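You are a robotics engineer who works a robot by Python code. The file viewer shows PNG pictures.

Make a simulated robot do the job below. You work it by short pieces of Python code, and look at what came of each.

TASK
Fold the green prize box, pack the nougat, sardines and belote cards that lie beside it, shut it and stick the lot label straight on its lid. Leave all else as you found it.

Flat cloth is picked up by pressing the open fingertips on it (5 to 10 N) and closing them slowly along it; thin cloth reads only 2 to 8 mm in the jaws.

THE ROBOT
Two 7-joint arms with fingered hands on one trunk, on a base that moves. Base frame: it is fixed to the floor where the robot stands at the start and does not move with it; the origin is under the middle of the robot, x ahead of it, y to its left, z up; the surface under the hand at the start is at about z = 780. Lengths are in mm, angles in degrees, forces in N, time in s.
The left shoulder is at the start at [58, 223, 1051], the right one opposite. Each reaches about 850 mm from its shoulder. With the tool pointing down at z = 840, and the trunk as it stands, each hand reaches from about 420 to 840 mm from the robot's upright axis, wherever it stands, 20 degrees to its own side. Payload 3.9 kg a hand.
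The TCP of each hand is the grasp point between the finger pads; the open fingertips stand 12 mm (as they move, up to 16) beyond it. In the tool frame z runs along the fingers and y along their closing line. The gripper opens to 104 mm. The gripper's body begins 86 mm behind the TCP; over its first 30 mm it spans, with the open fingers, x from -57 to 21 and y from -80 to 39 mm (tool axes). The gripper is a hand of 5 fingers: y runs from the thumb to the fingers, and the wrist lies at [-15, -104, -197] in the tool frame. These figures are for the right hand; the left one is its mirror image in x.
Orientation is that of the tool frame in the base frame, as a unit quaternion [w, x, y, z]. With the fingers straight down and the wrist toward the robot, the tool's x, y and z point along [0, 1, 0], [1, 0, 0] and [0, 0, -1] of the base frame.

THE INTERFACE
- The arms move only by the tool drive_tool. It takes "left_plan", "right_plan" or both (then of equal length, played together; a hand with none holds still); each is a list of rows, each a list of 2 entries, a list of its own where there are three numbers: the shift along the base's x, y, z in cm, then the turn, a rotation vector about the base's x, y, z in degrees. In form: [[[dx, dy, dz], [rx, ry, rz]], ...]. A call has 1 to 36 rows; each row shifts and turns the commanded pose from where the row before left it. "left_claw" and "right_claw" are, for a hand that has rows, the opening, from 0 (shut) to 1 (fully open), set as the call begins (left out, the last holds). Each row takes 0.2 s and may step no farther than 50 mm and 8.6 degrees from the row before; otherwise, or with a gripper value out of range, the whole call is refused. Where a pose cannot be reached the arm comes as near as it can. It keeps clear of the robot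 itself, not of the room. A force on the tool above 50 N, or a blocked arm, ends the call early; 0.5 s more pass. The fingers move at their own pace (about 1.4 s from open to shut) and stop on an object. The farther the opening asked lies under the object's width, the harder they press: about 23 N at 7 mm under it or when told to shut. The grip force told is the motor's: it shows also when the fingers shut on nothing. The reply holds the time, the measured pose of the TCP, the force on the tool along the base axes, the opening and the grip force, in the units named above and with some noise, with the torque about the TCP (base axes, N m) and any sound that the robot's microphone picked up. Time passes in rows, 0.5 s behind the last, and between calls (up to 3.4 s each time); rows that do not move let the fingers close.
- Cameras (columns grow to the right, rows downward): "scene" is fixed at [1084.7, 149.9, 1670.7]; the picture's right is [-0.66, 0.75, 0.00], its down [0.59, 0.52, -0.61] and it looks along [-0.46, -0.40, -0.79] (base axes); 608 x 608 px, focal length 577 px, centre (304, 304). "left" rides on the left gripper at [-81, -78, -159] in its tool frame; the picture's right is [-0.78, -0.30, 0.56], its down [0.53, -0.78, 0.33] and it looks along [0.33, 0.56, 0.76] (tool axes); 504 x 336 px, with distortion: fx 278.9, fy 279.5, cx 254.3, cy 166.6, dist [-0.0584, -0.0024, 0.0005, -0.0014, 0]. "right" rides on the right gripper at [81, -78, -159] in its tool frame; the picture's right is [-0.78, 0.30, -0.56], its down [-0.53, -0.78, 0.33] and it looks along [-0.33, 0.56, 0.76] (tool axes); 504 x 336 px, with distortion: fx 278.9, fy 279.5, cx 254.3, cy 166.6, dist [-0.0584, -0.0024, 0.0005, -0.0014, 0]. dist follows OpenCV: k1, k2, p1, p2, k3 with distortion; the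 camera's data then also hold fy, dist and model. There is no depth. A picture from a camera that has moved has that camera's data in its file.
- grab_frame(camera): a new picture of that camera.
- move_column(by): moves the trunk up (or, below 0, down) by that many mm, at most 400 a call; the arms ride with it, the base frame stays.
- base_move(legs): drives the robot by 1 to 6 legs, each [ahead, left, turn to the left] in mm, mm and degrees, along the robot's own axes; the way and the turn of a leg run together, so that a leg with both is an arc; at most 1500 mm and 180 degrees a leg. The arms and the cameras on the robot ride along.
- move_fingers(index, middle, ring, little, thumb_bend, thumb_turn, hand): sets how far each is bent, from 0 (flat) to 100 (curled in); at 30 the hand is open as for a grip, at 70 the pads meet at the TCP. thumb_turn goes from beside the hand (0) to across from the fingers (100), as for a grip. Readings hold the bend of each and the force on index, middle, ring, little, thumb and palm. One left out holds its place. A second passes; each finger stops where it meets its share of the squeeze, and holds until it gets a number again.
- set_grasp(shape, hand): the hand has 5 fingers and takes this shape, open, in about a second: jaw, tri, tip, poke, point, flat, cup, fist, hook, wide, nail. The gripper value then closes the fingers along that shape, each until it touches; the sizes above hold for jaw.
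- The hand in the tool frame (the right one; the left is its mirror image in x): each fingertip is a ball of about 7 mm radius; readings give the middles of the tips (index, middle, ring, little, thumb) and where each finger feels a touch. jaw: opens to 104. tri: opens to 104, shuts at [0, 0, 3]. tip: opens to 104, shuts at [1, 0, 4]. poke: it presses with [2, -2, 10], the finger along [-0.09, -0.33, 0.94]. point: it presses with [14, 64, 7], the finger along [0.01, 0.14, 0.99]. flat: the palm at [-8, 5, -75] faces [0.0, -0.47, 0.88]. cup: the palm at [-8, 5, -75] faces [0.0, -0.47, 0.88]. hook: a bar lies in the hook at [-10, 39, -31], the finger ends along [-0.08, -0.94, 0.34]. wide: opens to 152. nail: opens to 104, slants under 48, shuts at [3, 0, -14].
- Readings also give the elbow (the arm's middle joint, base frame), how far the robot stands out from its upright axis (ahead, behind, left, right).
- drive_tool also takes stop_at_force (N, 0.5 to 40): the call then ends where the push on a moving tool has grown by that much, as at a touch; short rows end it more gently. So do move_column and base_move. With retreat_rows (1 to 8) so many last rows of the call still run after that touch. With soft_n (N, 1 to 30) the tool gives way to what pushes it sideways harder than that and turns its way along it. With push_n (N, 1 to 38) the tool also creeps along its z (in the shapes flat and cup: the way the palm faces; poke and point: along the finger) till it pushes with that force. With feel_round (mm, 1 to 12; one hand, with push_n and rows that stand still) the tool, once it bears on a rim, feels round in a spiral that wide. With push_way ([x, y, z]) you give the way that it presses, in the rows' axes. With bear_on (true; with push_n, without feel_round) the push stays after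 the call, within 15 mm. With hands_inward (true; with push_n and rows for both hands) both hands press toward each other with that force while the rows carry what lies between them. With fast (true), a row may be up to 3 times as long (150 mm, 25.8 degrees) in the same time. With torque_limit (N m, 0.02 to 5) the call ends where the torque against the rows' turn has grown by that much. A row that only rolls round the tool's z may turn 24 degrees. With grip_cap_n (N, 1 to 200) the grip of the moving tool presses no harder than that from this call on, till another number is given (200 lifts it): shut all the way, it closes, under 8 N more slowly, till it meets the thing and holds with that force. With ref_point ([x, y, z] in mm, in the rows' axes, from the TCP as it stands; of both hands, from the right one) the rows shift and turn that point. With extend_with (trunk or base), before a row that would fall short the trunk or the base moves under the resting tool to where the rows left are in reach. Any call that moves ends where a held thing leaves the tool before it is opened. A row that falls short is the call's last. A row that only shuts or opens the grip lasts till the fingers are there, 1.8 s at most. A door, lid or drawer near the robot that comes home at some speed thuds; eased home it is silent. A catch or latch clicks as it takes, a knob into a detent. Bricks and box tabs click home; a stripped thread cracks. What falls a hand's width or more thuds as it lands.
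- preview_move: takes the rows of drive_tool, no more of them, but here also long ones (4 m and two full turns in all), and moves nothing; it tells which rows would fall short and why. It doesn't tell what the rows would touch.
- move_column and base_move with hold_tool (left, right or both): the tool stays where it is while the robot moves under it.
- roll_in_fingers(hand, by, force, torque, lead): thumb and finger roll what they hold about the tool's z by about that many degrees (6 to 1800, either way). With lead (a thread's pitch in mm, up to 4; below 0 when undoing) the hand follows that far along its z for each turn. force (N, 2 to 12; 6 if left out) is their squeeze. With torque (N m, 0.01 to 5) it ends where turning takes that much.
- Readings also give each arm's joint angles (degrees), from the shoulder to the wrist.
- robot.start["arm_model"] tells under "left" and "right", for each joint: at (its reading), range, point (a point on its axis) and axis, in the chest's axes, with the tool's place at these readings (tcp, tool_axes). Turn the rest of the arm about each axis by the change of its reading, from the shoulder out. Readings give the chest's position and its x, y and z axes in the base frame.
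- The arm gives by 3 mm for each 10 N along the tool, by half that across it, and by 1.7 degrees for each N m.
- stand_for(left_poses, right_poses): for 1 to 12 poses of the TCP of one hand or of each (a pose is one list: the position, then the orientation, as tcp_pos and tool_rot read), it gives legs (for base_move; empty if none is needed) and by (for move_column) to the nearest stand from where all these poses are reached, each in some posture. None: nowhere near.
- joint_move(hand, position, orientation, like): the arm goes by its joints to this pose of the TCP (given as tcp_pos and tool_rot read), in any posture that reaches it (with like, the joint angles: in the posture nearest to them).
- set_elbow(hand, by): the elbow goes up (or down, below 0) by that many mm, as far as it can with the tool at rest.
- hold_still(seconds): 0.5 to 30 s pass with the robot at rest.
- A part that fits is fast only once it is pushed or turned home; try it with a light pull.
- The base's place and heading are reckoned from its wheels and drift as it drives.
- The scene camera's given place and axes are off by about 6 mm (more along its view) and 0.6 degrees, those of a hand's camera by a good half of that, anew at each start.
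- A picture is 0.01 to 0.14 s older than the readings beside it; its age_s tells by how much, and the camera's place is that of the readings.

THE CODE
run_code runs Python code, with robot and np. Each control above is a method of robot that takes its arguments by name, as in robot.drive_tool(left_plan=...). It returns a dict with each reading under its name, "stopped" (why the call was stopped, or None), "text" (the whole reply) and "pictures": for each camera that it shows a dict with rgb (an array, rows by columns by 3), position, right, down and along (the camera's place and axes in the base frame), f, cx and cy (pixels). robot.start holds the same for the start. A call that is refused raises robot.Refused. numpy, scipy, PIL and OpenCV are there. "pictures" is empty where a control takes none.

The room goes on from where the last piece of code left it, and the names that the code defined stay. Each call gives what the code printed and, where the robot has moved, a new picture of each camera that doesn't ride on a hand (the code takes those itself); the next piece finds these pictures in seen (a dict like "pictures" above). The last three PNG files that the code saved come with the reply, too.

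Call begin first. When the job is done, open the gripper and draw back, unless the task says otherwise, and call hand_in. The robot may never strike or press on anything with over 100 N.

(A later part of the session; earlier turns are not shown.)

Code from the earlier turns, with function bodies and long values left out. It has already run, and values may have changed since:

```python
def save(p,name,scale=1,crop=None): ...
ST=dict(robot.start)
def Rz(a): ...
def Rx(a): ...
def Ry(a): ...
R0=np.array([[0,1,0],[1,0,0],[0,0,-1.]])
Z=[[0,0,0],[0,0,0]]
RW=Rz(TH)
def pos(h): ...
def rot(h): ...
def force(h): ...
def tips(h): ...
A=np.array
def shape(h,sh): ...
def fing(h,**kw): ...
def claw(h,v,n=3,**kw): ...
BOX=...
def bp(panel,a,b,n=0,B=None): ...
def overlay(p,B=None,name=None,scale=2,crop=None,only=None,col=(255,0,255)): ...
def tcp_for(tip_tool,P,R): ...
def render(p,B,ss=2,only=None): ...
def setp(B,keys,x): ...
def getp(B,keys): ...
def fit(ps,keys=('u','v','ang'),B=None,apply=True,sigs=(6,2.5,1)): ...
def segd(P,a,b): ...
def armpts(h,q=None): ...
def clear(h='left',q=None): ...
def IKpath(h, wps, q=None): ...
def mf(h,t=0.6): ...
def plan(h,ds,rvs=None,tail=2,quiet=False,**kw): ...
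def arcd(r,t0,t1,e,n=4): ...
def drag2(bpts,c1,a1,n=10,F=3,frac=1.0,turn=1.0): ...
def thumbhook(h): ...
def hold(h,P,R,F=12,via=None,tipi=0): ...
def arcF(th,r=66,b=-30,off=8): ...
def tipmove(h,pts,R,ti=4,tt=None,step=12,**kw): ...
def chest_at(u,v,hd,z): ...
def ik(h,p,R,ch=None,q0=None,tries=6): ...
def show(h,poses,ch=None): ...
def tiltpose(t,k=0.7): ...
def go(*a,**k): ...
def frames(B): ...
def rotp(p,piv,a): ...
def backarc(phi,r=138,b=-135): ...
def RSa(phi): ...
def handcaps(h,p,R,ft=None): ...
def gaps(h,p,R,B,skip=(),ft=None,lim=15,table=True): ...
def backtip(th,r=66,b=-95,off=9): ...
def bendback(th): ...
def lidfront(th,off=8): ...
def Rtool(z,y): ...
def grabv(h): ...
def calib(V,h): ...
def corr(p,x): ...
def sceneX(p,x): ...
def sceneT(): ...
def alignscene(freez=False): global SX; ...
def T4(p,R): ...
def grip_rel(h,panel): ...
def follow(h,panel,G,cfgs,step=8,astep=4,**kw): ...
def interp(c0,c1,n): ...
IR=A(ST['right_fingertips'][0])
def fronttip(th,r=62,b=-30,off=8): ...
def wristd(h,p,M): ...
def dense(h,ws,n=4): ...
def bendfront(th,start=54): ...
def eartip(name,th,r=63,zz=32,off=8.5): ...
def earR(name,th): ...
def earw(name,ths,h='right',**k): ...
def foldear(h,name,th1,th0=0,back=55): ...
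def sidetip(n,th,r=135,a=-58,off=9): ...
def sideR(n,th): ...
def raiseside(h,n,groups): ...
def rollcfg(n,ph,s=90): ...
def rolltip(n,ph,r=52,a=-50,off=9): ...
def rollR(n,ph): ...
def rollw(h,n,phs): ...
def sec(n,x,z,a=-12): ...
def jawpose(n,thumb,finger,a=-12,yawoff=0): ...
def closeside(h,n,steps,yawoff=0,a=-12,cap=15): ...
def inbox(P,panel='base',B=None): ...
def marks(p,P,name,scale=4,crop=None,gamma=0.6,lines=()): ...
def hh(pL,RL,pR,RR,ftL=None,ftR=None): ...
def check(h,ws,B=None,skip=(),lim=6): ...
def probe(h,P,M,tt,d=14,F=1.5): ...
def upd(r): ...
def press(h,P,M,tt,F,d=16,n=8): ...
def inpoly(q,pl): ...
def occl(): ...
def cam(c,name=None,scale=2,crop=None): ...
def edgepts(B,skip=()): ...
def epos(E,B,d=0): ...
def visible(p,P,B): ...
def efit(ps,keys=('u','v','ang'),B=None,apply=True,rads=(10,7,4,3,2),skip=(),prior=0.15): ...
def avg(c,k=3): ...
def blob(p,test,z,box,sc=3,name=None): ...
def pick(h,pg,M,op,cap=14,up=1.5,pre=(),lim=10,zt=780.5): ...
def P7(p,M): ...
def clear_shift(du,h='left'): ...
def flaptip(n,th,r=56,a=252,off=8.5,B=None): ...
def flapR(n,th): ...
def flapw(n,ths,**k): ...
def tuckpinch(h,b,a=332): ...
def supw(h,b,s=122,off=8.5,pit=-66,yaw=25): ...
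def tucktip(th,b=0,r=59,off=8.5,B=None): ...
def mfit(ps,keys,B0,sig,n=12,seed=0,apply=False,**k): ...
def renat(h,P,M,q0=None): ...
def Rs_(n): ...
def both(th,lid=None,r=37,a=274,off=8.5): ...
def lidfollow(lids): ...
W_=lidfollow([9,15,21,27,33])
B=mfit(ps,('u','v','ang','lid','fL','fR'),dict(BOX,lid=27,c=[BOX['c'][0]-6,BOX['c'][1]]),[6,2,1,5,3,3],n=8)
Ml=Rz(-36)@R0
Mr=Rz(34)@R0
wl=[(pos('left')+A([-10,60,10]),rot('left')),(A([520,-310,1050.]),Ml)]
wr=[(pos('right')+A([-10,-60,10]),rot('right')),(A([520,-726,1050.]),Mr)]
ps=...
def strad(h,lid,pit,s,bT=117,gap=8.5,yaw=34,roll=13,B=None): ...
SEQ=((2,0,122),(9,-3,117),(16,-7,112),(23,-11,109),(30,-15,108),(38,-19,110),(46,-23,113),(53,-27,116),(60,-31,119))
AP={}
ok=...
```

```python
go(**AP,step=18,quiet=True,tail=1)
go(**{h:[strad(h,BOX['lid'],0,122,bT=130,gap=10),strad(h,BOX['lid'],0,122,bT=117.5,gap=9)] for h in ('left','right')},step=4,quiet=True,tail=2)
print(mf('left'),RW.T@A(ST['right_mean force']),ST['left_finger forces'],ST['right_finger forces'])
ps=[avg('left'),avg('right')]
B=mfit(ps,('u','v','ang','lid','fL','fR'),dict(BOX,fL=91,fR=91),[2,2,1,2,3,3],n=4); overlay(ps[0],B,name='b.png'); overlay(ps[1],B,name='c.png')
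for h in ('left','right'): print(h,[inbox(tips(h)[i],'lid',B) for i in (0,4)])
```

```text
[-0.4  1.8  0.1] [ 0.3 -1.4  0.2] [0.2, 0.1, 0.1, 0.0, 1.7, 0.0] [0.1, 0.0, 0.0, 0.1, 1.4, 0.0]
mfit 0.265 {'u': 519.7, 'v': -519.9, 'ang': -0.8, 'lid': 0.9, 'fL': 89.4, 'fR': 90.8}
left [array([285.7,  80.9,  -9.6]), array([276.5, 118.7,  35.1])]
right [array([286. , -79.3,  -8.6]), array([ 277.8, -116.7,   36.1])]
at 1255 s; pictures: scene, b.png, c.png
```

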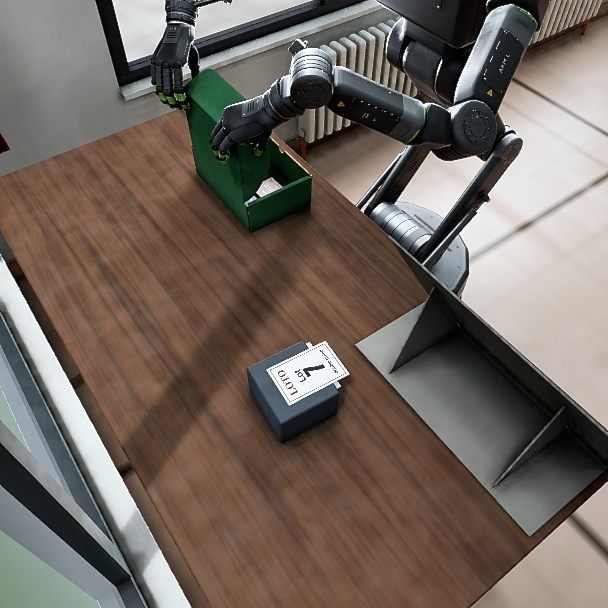

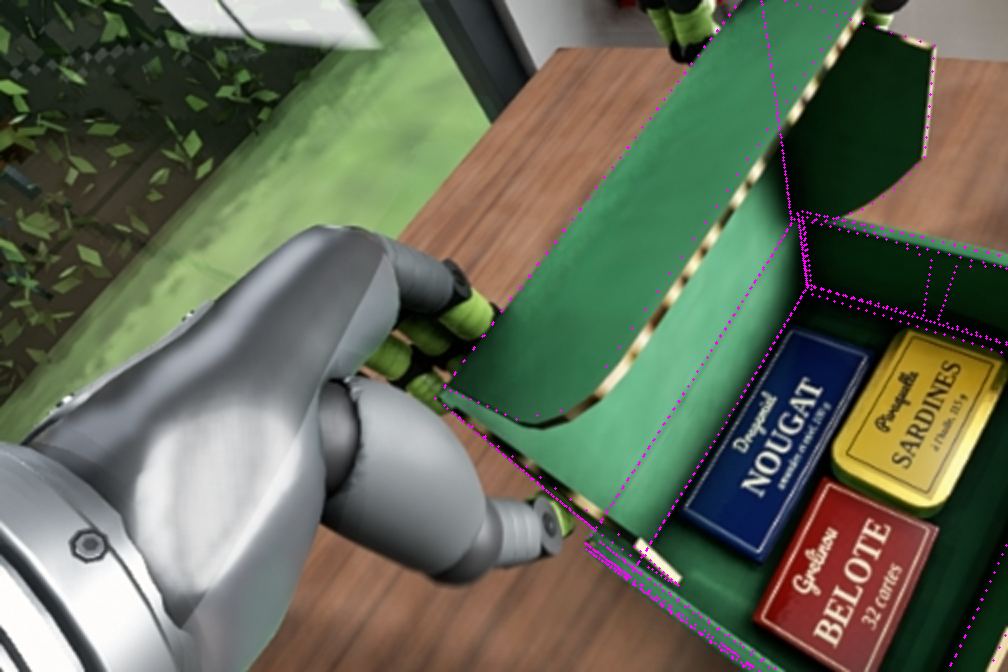

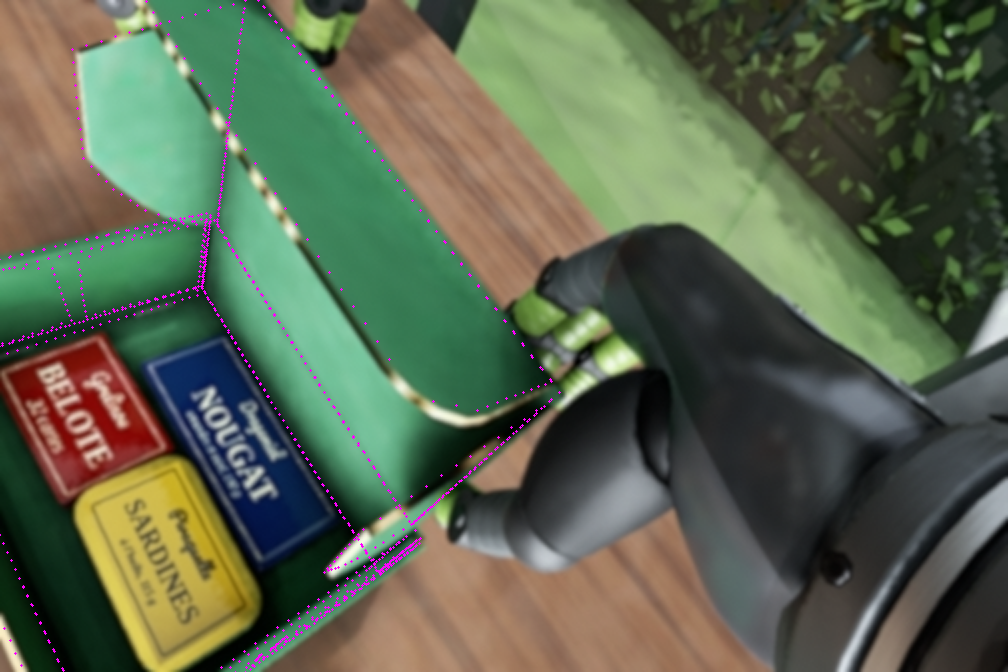

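```python
BOX.update(c=[520.5,-519.5],ang=-0.8,fL=91,fR=91)
for part in (SEQ[1:3],SEQ[3:5]):
    r=go(**{h:[strad(h,*x,bT=116.5) for x in part] for h in ('left','right')},step=5,astep=2.5,quiet=True,tail=1,stop_at_force=6)
    print(part[-1],mf('left'),RW.T@A(ST['right_mean force']),ST['left_finger forces'],ST['right_finger forces'])
    if r['stopped']: break
ps=[avg('left'),avg('right')]
B=mfit(ps,('u','v','ang','lid','fL','fR'),dict(BOX,lid=27,c=[BOX['c'][0]-5,BOX['c'][1]]),[6,2,1,4,2,2],n=8); overlay(ps[0],B,name='b.png'); overlay(ps[1],B,name='c.png')
for h in ('left','right'): print(h,[inbox(tips(h)[i],'lid',B) for i in (0,4)])
```

```text
off target left [-2.7  0.2  1.5] 0.4
(16, -7, 112) [0.8 1.2 1.2] [-0.4 -1.2  0.4] [1.1, 0.1, 0.0, 0.0, 1.6, 0.0] [0.0, 0.1, 0.0, 0.0, 1.0, 0.0]
(30, -15, 108) [1.2 1.3 2.6] [ 0.  -1.3  1. ] [1.4, 0.0, 0.0, 0.0, 1.4, 0.0] [0.0, 0.0, 0.0, 0.0, 1.4, 0.1]
mfit 0.307 {'u': 520.4, 'v': -518.9, 'ang': -0.6, 'lid': 28.6, 'fL': 90.5, 'fR': 89.2}
left [array([259.5,  80.9,  -6.3]), array([261.5, 117.1,  40.8])]
right [array([260.3, -82. ,  -6.1]), array([ 261.9, -118. ,   39.9])]
at 1262 s; pictures: scene, b.png, c.png
```

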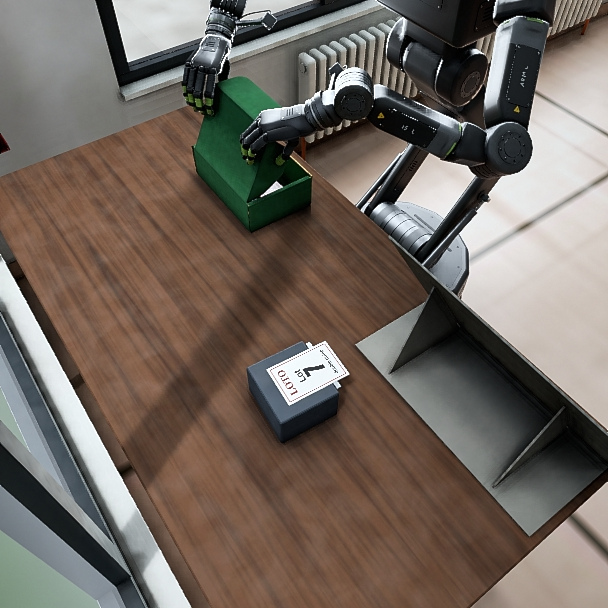

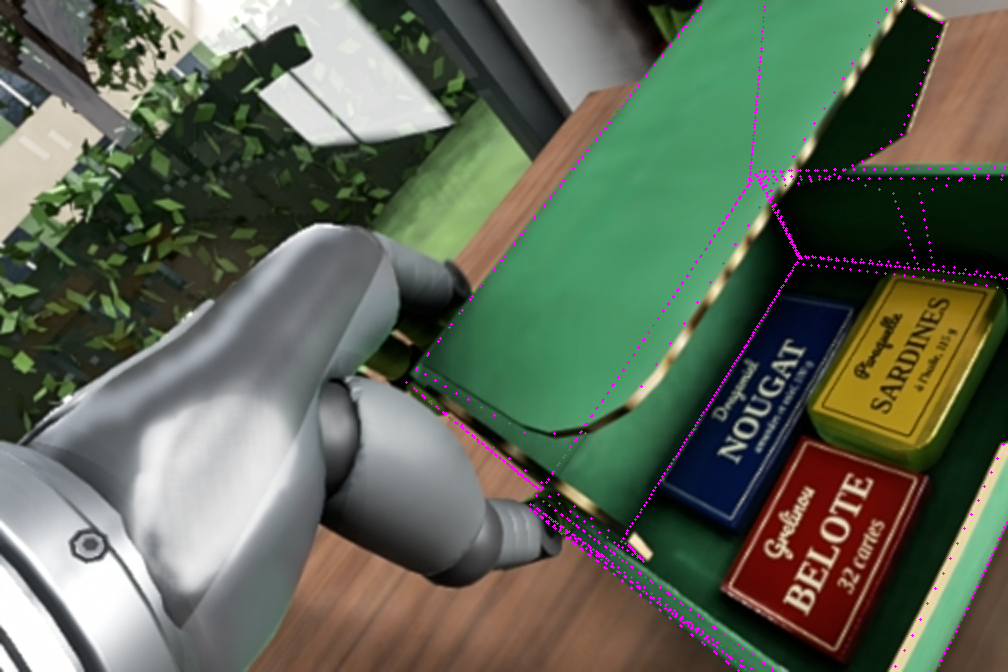

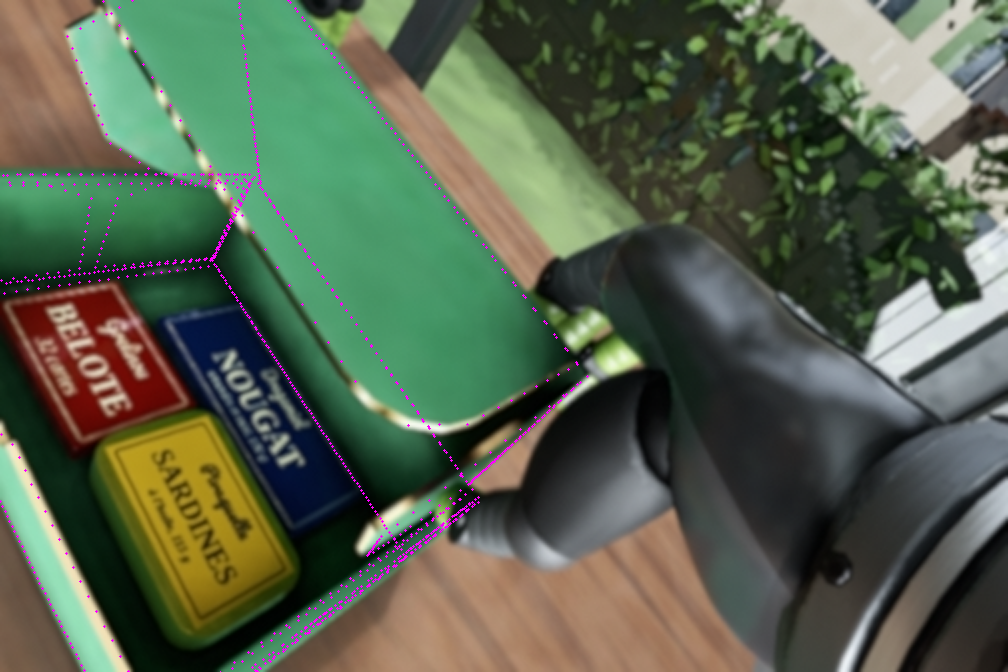

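```python
for part in (SEQ[5:7],SEQ[7:9]):
    r=go(**{h:[strad(h,*x,bT=116.5) for x in part] for h in ('left','right')},step=5,astep=2.5,quiet=True,tail=1,stop_at_force=6)
    print(part[-1],mf('left'),RW.T@A(ST['right_mean force']),ST['left_finger forces'],ST['right_finger forces'])
    if r['stopped']: break
ps=[avg('left'),avg('right')]
B=mfit(ps,('u','v','ang','lid','tuck'),dict(BOX,lid=58),[3,2,1,3,2],n=5); overlay(ps[0],B,name='b.png'); overlay(ps[1],B,name='c.png')
save(sceneT(),'a.png',5,(170,60,340,240))
```

```text
(46, -23, 113) [0.3 1.2 0.7] [ 1.  -1.4  0.8] [1.2, 0.1, 0.0, 0.0, 1.4, 0.0] [1.1, 0.1, 0.1, 0.2, 1.6, 0.0]
(60, -31, 119) [0.6 1.2 1. ] [ 0.8 -1.2  0.6] [1.5, 0.1, 0.1, 0.0, 1.4, 0.0] [1.6, 0.0, 0.0, 0.1, 1.5, 0.0]
mfit 0.341 {'u': 513.3, 'v': -519.9, 'ang': -0.2, 'lid': 56.3, 'tuck': 77.8}
at 1270 s; pictures: scene, b.png, c.png, a.png
```

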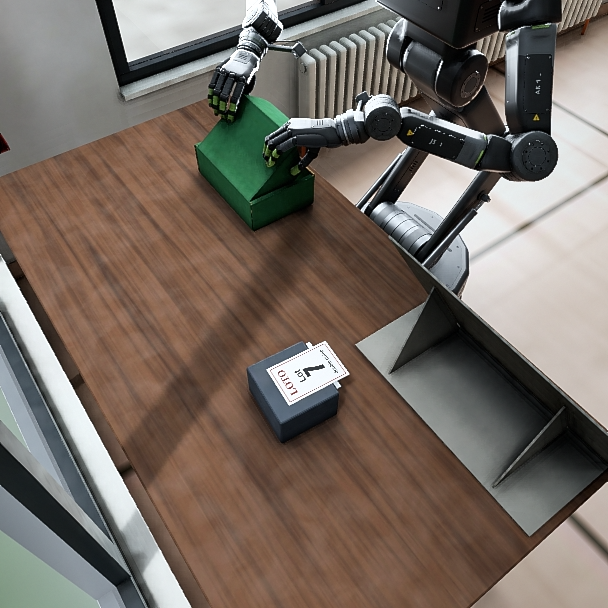

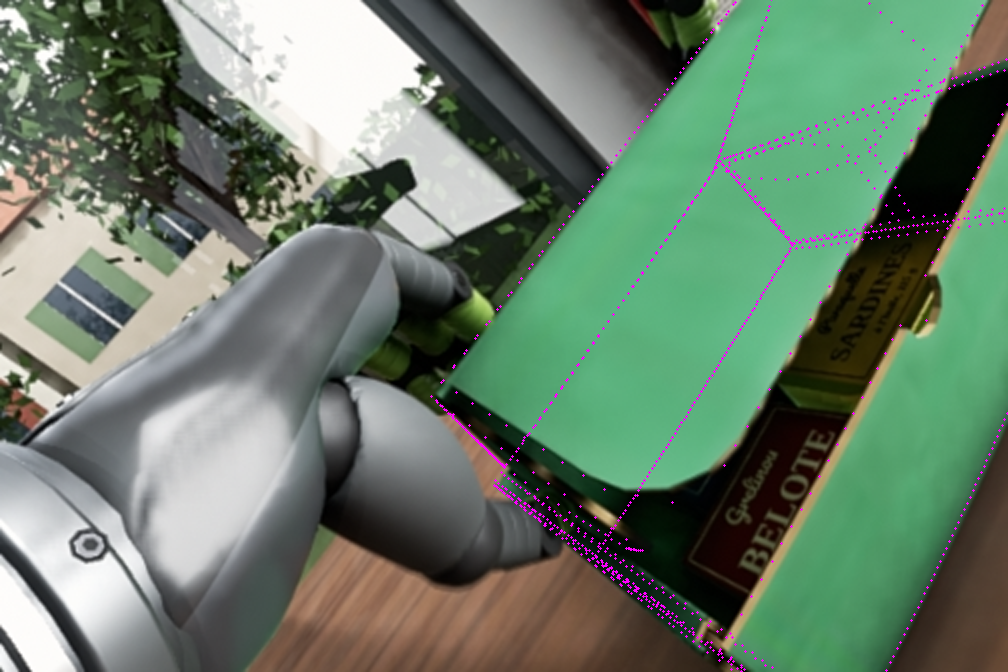

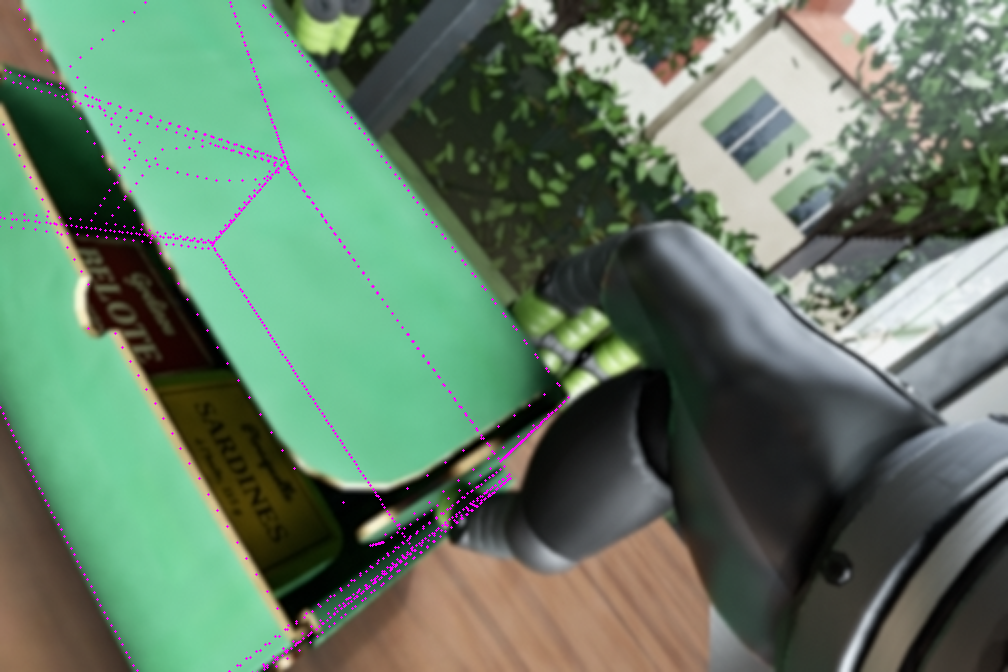

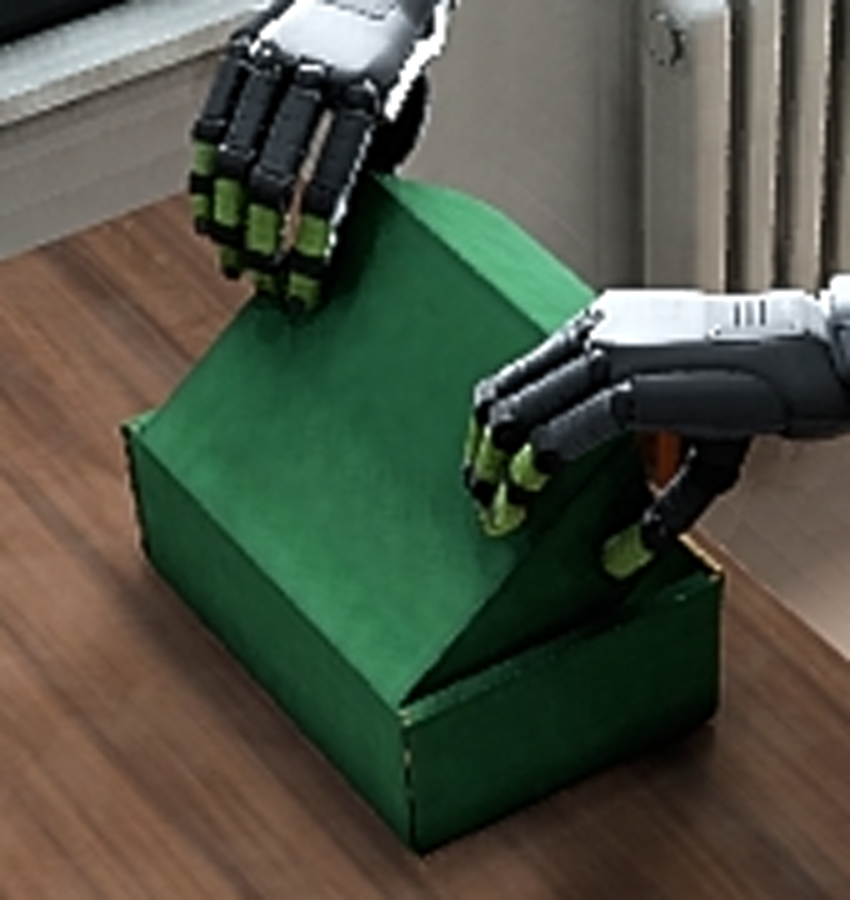

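```python
BOX.update(c=[516,-519.7],ang=-0.4)
go(**{h:[strad(h,58,-31,119,bT=134),strad(h,46,-23,115,bT=136),strad(h,34,-17,115,bT=138),strad(h,24,-12,118,bT=140)] for h in ('left','right')},step=8,astep=3,quiet=True,tail=1)
print(ST['left_finger forces'],ST['right_finger forces'])
go(left=(pos('left')+A([-30,75,30]),Rz(-45)@Ry(-12)@R0),right=(pos('right')+A([-30,-75,30]),Rz(45)@Ry(-12)@R0),step=20,quiet=True,tail=2)
ps=[avg('left'),avg('right')]
B=mfit(ps,('u','v','ang','back','lid','tuck','fL','fR'),dict(BOX,lid=38,tuck=68,fL=86,fR=86),[3,2,1,1,6,3,2,2],n=8,apply=True); overlay(ps[0],B,name='b.png'); overlay(ps[1],B,name='c.png')
save(sceneT(),'a.png',5,(170,60,340,240))
```

```text
[0.1, 0.0, 0.0, 0.0, 0.0, 0.0] [0.0, 0.0, 0.0, 0.1, 0.0, 0.0]
mfit 0.289 {'u': 512.5, 'v': -519.2, 'ang': -0.4, 'back': 91.3, 'lid': 36.8, 'tuck': 88.5, 'fL': 89.1, 'fR': 89.5}
at 1276 s; pictures: scene, b.png, c.png, a.png
```

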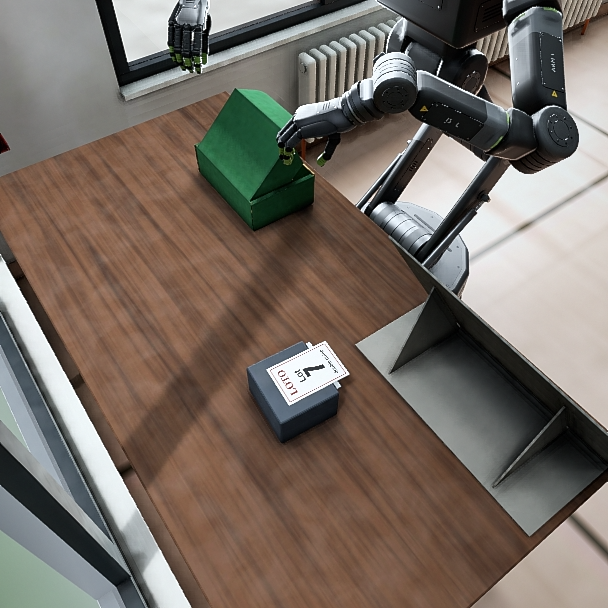

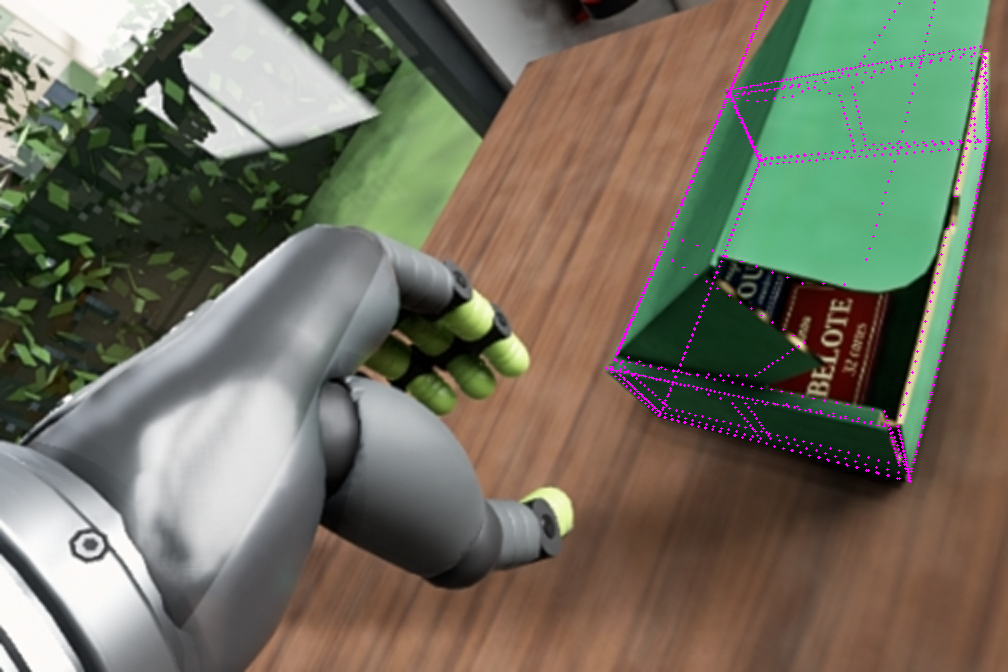

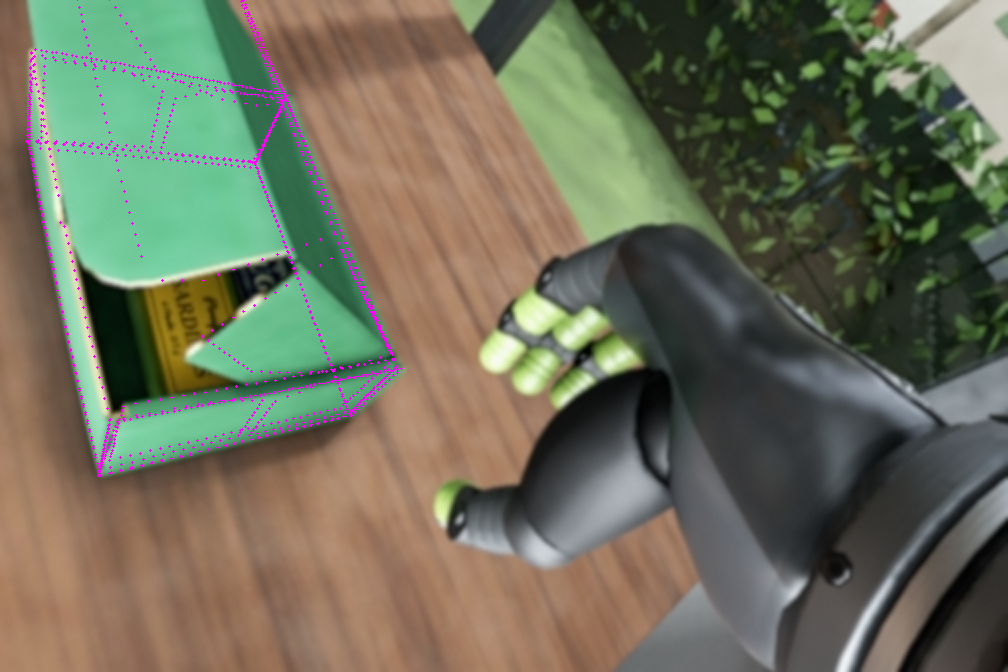

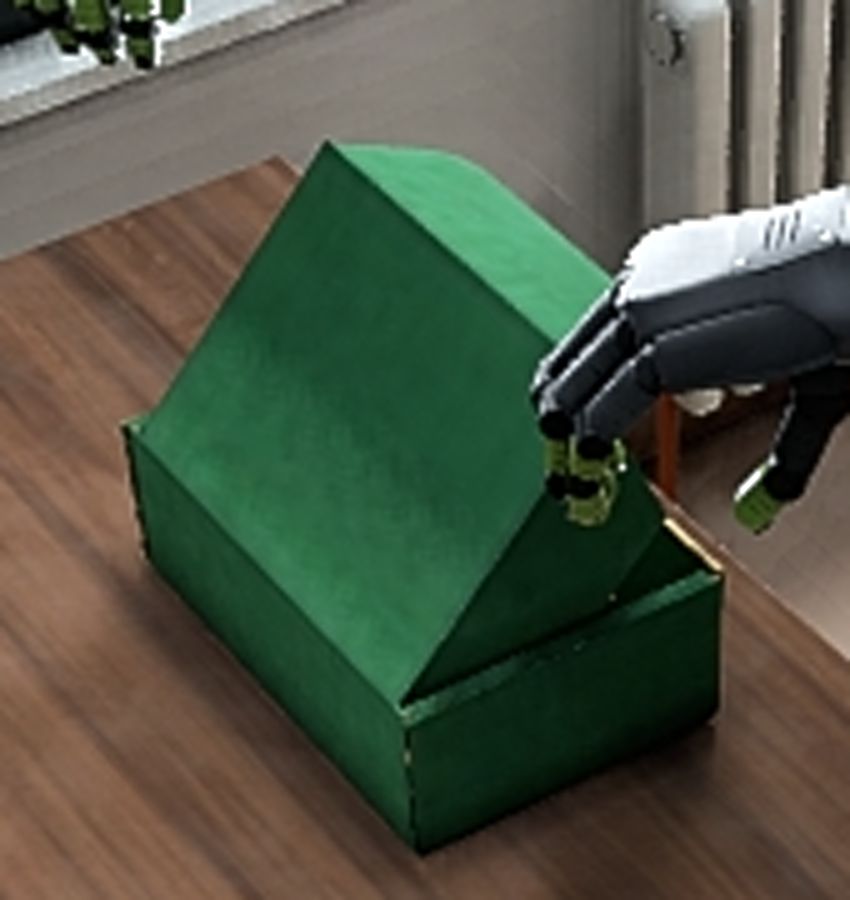

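```python
for t0_ in (58,64,70): B=efit(ps,keys=('tuck',),B=dict(BOX,tuck=t0_),apply=False,rads=(6,4,3))
BOX['tuck']=64; efit(ps,keys=('u','v','ang','back','lid','tuck'),rads=(5,4,3,2)); overlay(ps[0],name='b.png'); overlay(ps[1],name='c.png')
ftP=A([[13.8,62.5,0.5],[-9.8,-8.0,-51.8],[-25.6,-10.8,-60.8],[-37.1,-10.0,-62.0],[18.3,35.6,-27.8]])
for yaw in (70,85):
  for roll in (0,15):
    for b_ in (-20,-45):
      M=Ry(roll)@Rz(BOX['ang']+yaw)@Ry(-8)@R0; p=tcp_for(IR,bp('base',79+9,b_,58),M)
      print(yaw,roll,b_,sorted(gaps('right',p,M,dict(BOX,lid=45),ft=ftP,lim=25,table=False),key=lambda x:x[2])[:4],wristd('right',p,M))
```

```text
efit {'tuck': 58.0} n [375, 463] med 0.24
efit {'tuck': 76.3} n [375, 466] med 0.24
efit {'tuck': 88.0} n [381, 466] med 0.24
efit {'u': 512.5, 'v': -519.2, 'ang': -0.5, 'back': 91.4, 'lid': 37.1, 'tuck': 64.0} n [444, 419] med 0.18
70 0 -20 [('lid', 'th_b', -8), ('back', 'th_b', -5), ('fR', 'th_a', 7), ('r1R', 'f1b', 17)] 571
70 0 -45 [('lid', 'th_b', -8), ('back', 'th_b', -5), ('fR', 'th_b', 4), ('sR', 'f1b', 12)] 571
70 15 -20 [('back', 'th_b', -3), ('lid', 'th_b', -3), ('fR', 'f1b', 20), ('r1R', 'f1b', 22)] 613
70 15 -45 [('back', 'th_b', -3), ('lid', 'th_b', -3), ('fR', 'th_b', 14), ('sR', 'f1b', 17)] 613
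85 0 -20 [('lid', 'th_b', -5), ('back', 'th_b', -4), ('fR', 'th_a', 19)] 619
85 0 -45 [('back', 'th_b', -5), ('lid', 'th_b', -5), ('fR', 'th_b', 11), ('r1R', 'th_b', 16)] 620
85 15 -20 [('back', 'th_b', 1), ('lid', 'th_b', 1)] 664
85 15 -45 [('back', 'th_b', 1), ('lid', 'th_b', 1), ('fR', 'th_b', 17), ('r1R', 'th_b', 20)] 664
at 1276 s; pictures: b.png, c.png
```

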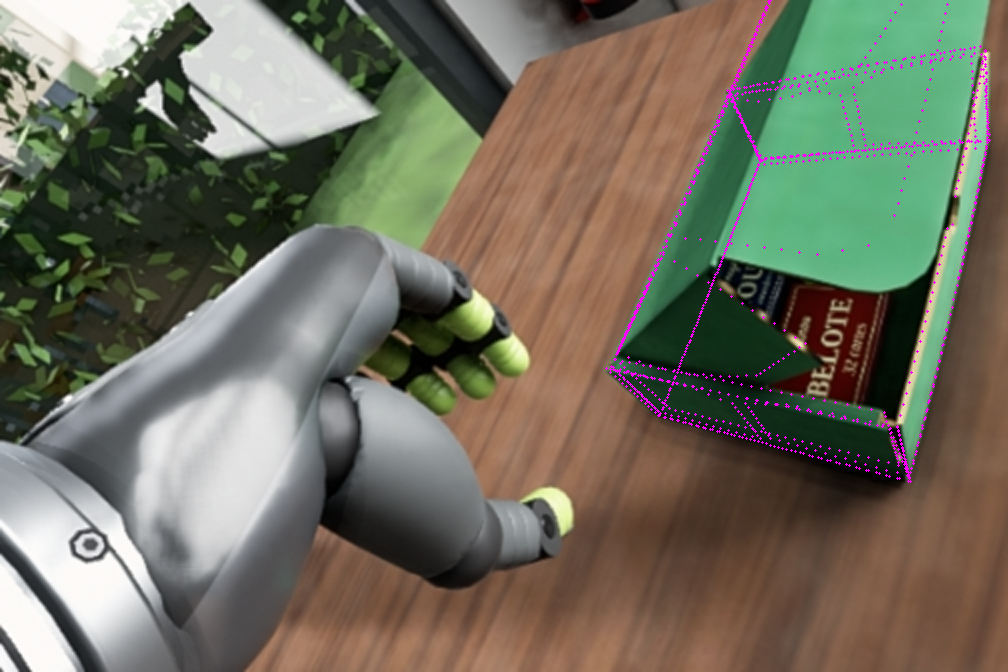

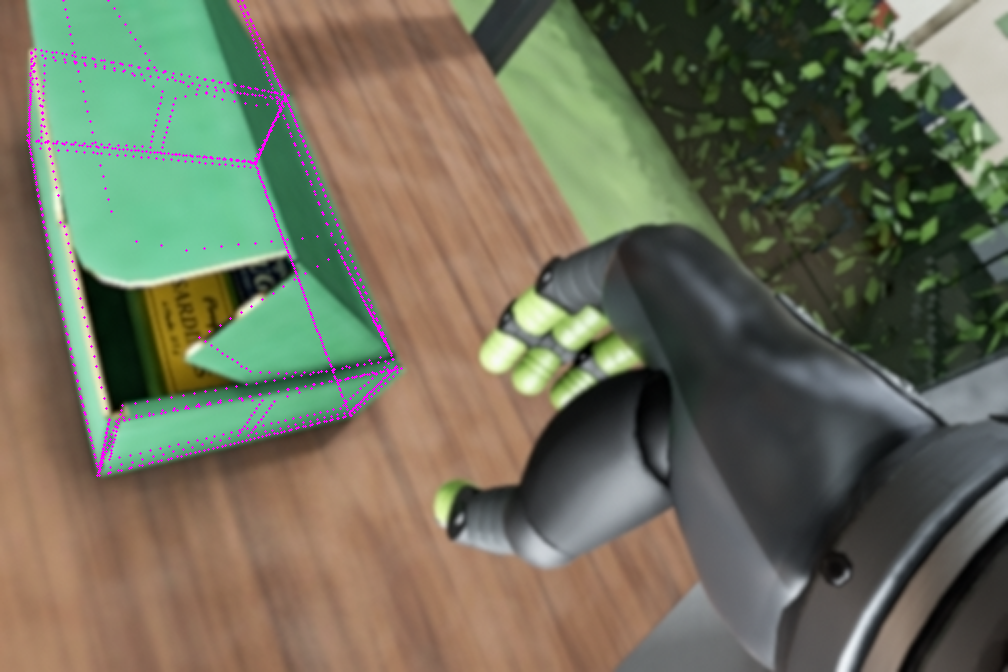

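```python
B=mfit(ps,('u','v','ang','back','lid','tuck'),dict(BOX,lid=47,tuck=68,back=90),[1,1,.5,1,3,3],n=8,apply=True); overlay(ps[0],name='b.png'); overlay(ps[1],name='c.png')
```

```text
mfit 0.347 {'u': 512.5, 'v': -519.1, 'ang': -0.4, 'back': 91.0, 'lid': 44.0, 'tuck': 67.9}
at 1276 s; pictures: b.png, c.png
```

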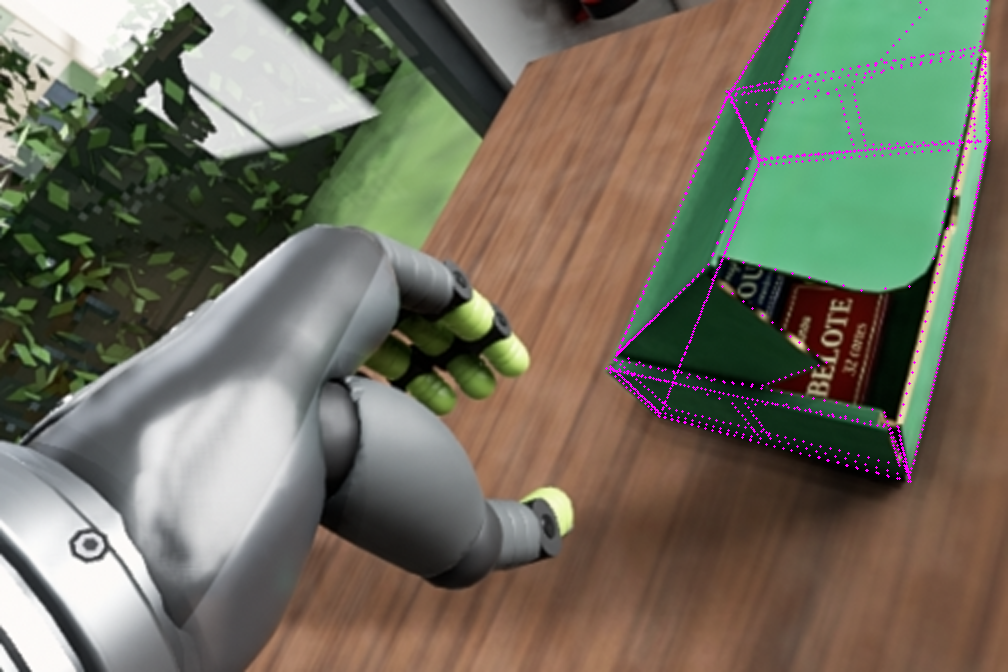

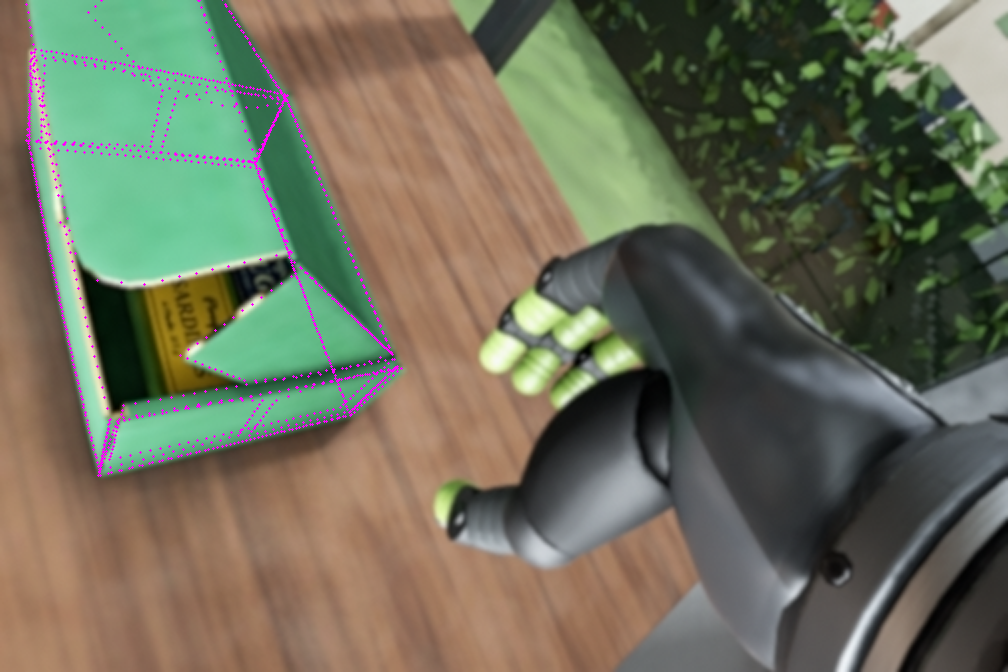

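```python
go(right=(pos('right')+A([10,-30,20]),Rz(60)@Ry(-10)@R0),step=20,quiet=True)
shape('right','point'); fing('right',thumb_turn=100,thumb_bend=100); print(ST['right_fingertips'],ST['right_bend'])
claw('left',0.58,n=4); print(ST['left_fingertips'])
tI=A(ST['right_fingertips'][0])
for yaw in (70,80):
  for roll in (0,8):
    for b_ in (-30,):
      M=Ry(roll)@Rz(BOX['ang']+yaw)@Ry(-5)@R0; p=tcp_for(tI,bp('base',79+10,b_,64),M)
      print(yaw,roll,b_,sorted(gaps('right',p,M,BOX,lim=25,table=False),key=lambda x:x[2])[:4],wristd('right',p,M))
def tuckjaw(lid,th,b=0,r=54,off=8,gap=8.5,h='left',B=None):
    B=dict(B or BOX,lid=lid); F=frames(B)['lid']; ft=A(ST[h+'_fingertips']); c,s=np.cos(np.radians(th)),np.sin(np.radians(th))
    T=A([310+r*c+off*s,r*s-off*c]); D=(ft[0]+ft[1])[1:]/2-ft[4][1:]; L=np.linalg.norm(D)
    dn=-gap-T[1]; ds=-np.sqrt(L*L-dn*dn); y=F[:3,:3]@A([ds,0,dn])/L; x=F[:3,1]
    M=np.c_[x,y,np.cross(x,y)]@Rx(-np.degrees(np.arctan2(D[1],D[0])))
    return tcp_for(ft[4],bp('lid',T[0],b,T[1],B),M),M
TS=[(44,58),(45,72),(47,86),(50,97),(54,103),(58,104),(62,104),(65,104)]
for l,t in TS:
    p,M=tuckjaw(l,t,b=-12); Bx=dict(BOX,lid=l,tuck=max(t,68)); ft=A(ST['left_fingertips'])
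    print(l,t,'pitch',round(-np.degrees(np.arcsin(M[0,2]))),'idx',inbox(p+M@ft[0],'lid',Bx),'thumb',inbox(p+M@ft[4]),'tip',inbox(bp('tuck',381,0,0,Bx)),gaps('left',p,M,Bx,lim=5,table=False),wristd('left',p,M))
```

```text
[[13.5, 63.2, -0.7], [-10.3, -6.9, -58.1], [-25.5, -10.2, -61.9], [-37.0, -10.2, -67.6], [11.8, 36.0, -33.8]] [29.0, 100.0, 100.0, 100.0, 100.0, 92.0]
[[-5.8, 36.5, 3.8], [10.7, 36.9, 3.7], [27.4, 37.3, -0.1], [42.8, 40.1, -12.7], [-0.2, -38.1, 2.2]]
70 0 -30 [('back', 'f0b', 2), ('lid', 'f0b', 2), ('fR', 'th_a', 15)] 570
70 8 -30 [('back', 'f0b', 3), ('lid', 'f0b', 4), ('fR', 'th_a', 23)] 593
80 0 -30 [('back', 'f0b', 3), ('lid', 'f0b', 3), ('fR', 'th_a', 23)] 600
80 8 -30 [('back', 'f0b', 3), ('lid', 'f0b', 5)] 625
44 58 pitch 2 idx [289.9 -17.6  -8.3] thumb [-85.7 -12.  181.5] tip [-96.6   0.  158.1] [('lid', 'f0b', 1)] 415
45 72 pitch -7 idx [286.4 -17.6  -8.3] thumb [-84.6 -12.  165.7] tip [-95.8  -0.  150.6] [('lid', 'f0b', 0), ('tuck', 'th_b', -1)] 393
47 86 pitch -15 idx [279.7 -17.6  -8.3] thumb [-81.2 -12.  148.3] tip [-87.9   0.  130.7] [('lid', 'f0b', 1), ('tuck', 'th_b', -1)] 383
50 97 pitch -20 idx [271.2 -17.6  -8.3] thumb [-77.4 -12.  132.3] tip [-79.7  -0.  113.7] [('lid', 'f0b', 1), ('tuck', 'th_b', -1)] 382
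54 103 pitch -23 idx [265.2 -17.6  -8.3] thumb [-76.1 -12.  118.2] tip [-75.1   0.   99.5] [('lid', 'f0b', 1), ('tuck', 'th_b', -1)] 383
58 104 pitch -27 idx [264.1 -17.6  -8.3] thumb [-77.8 -12.  107. ] tip [-75.1   0.   88.4] [('lid', 'f0b', 1), ('tuck', 'th_b', -1)] 383
62 104 pitch -31 idx [264.1 -17.6  -8.3] thumb [-79.5 -12.   96.1] tip [-75.5  -0.   77.7] [('lid', 'f0b', 1), ('tuck', 'th_b', -1)] 385
65 104 pitch -34 idx [264.1 -17.6  -8.3] thumb [-80.3 -12.   87.8] tip [-75.4   0.   69.7] [('front', 'th_b', 2), ('lid', 'f0b', 1), ('tuck', 'th_b', -1)] 388
at 1281 s; pictures: scene
```

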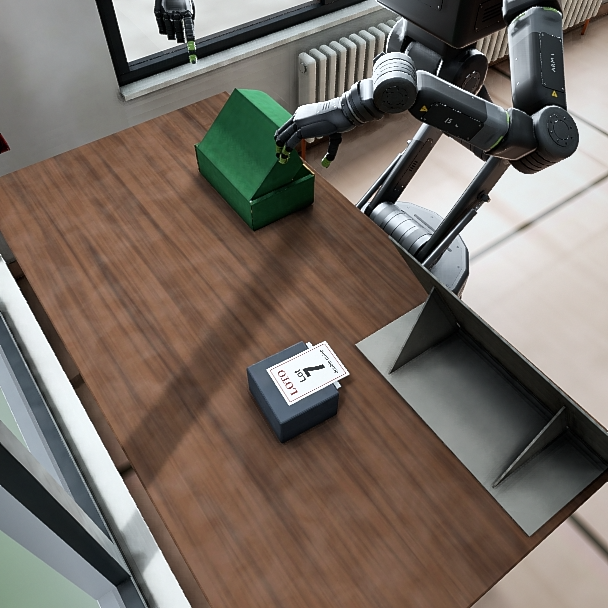

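```python
Mb=Ry(3)@Rz(BOX['ang']+72)@Ry(-5)@R0
pb=tcp_for(tI,bp('base',79+10,-25,62),Mb); pb0=tcp_for(tI,bp('base',79+24,-25,62),Mb)
wr=[(pb0+A([0,-120,110]),Mb),(pb0+A([0,0,70]),Mb),(pb0,Mb)]
p,M=tuckjaw(42,52,r=52); wl=[(p+A([-20,60,70]),M),(p+A([0,0,45]),M),(p,M)]
TW=[tuckjaw(l,t,r=52) for l,t in TS]
print([hh(*x,pb,Mb) for x in wl+TW[::2]])
if check('right',dense('right',wr),lim=6) and check('left',dense('left',wl),lim=3) and check('left',wl+TW,skip=('lid','tuck','front')):
    go(right=wr,step=22,quiet=True,tail=1)
    r=go(right=(pb,Mb),step=2,quiet=True,stop_at_force=1.2); print(inbox(tips('right')[0]),ST.get('right_touch'))
    go(left=wl,step=20,quiet=True,tail=2)
    ps=[avg('left'),avg('right')]
    B=efit(ps,keys=('u','v','ang','lid','tuck'),apply=False,rads=(6,4,3,2)); overlay(ps[0],B,name='b.png'); overlay(ps[1],B,name='c.png')
```

```text
[(181, 'f0b', 'cam'), (119, 'f0b', 'cam'), (101, 'f0b', 'palm0'), (102, 'f0b', 'palm0'), (96, 'f0b', 'palm0'), (92, 'f0b', 'f0a'), (96, 'f0b', 'f0a')]
right every row is in reach
left every row is in reach
left every row is in reach
right p [ 600.3 -606.9  838.4] F [2.  1.1 0.9] op 31.3 ff [0.1, 0.0, 0.1, 0.1, 2.8, 0.1] elb [ 310. -847. 1078.]
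STOPPED: stopped in row 6 (right hand): the force on the tool changed by as much as was asked; the commanded pose now lies on the row's line, as far along as the tool got
  >> right_touch: [-, -, -, -, [16.8, 5.6, -23.8]]
  >> stopped in row 6 (right hand): the force on the tool changed by as much as was asked; the commanded pose now lies on the row's line, as far along as the tool got
  off target right [6.4 1.8 1.2] 0.3
[ 95.6 -23.2  63.3] [None, None, None, None, [16.8, 5.6, -23.8]]
efit {'u': 511.9, 'v': -521.3, 'ang': -1.2, 'lid': 44.9, 'tuck': 62.6} n [205, 200] med 0.19
at 1293 s; pictures: scene, b.png, c.png
```

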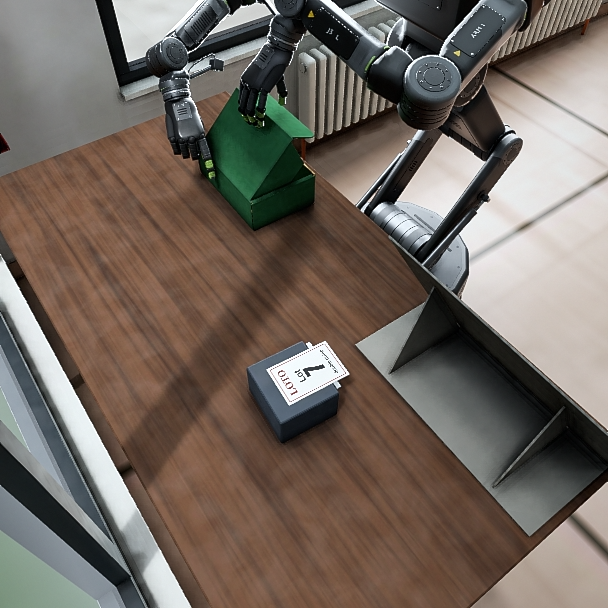

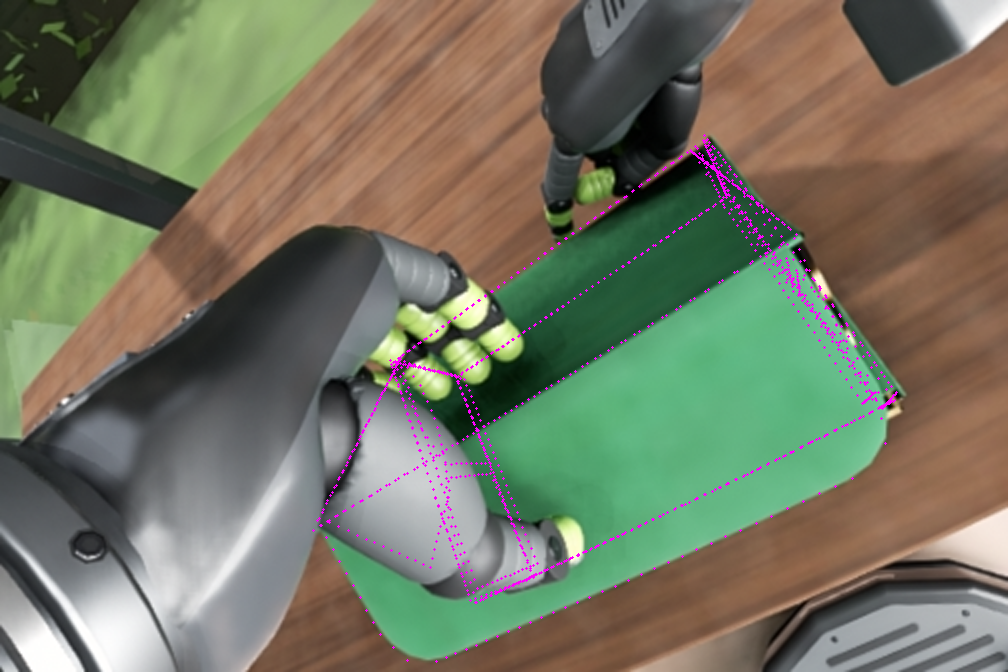

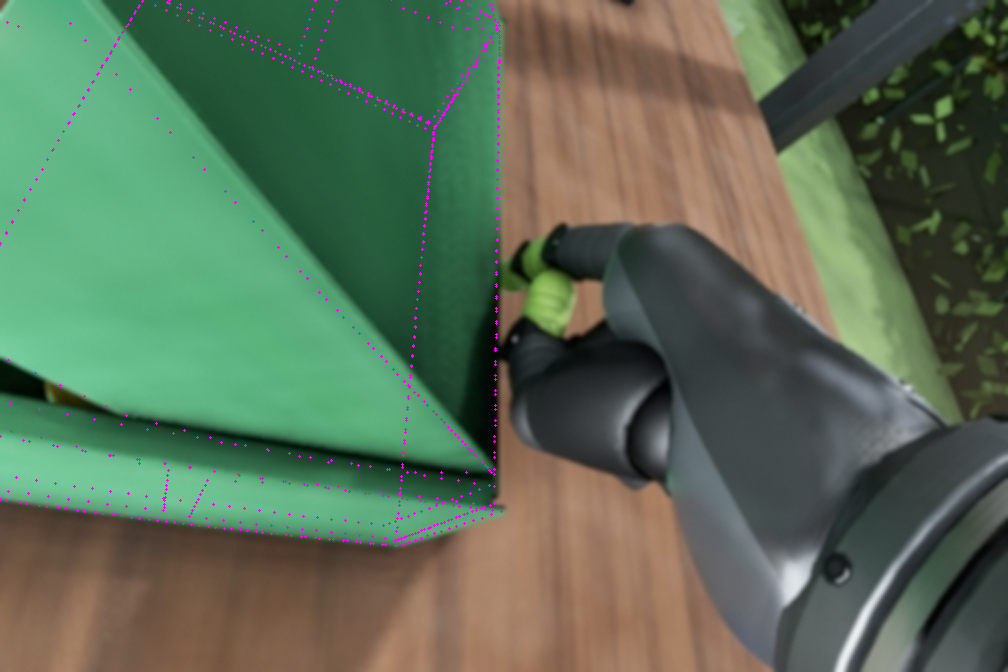

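```python
import inspect
print(BOX)
print(pos('left'), pos('right'), force('left'), force('right'))
```

```text
{'c': [np.float64(512.527568734086), np.float64(-519.0707824951425)], 'ang': np.float64(-0.42387895734594944), 'front': 87.5, 'back': np.float64(91.00418064877714), 'lid': np.float64(44.03402059663616), 'tuck': np.float64(67.88080836975028), 'eFL': 90, 'eFR': 90, 'eBL': 90, 'eBR': 90, 'sL': 90, 'sR': 90, 'r1L': 90, 'r1R': 90, 'r2L': 90, 'r2R': 90, 'fL': np.float64(89.0638198737524), 'fR': np.float64(89.49646333355905), 'tilt': 0, 'roll': 0, 'pitch': 0, 'dz': 0}
[ 472.3 -519.   970.5] [ 598.6 -609.2  837.5] [-0.3 -0.1  0.4] [-0.  -0.3  0. ]
at 1293 s; pictures: none, as the robot has not moved
```

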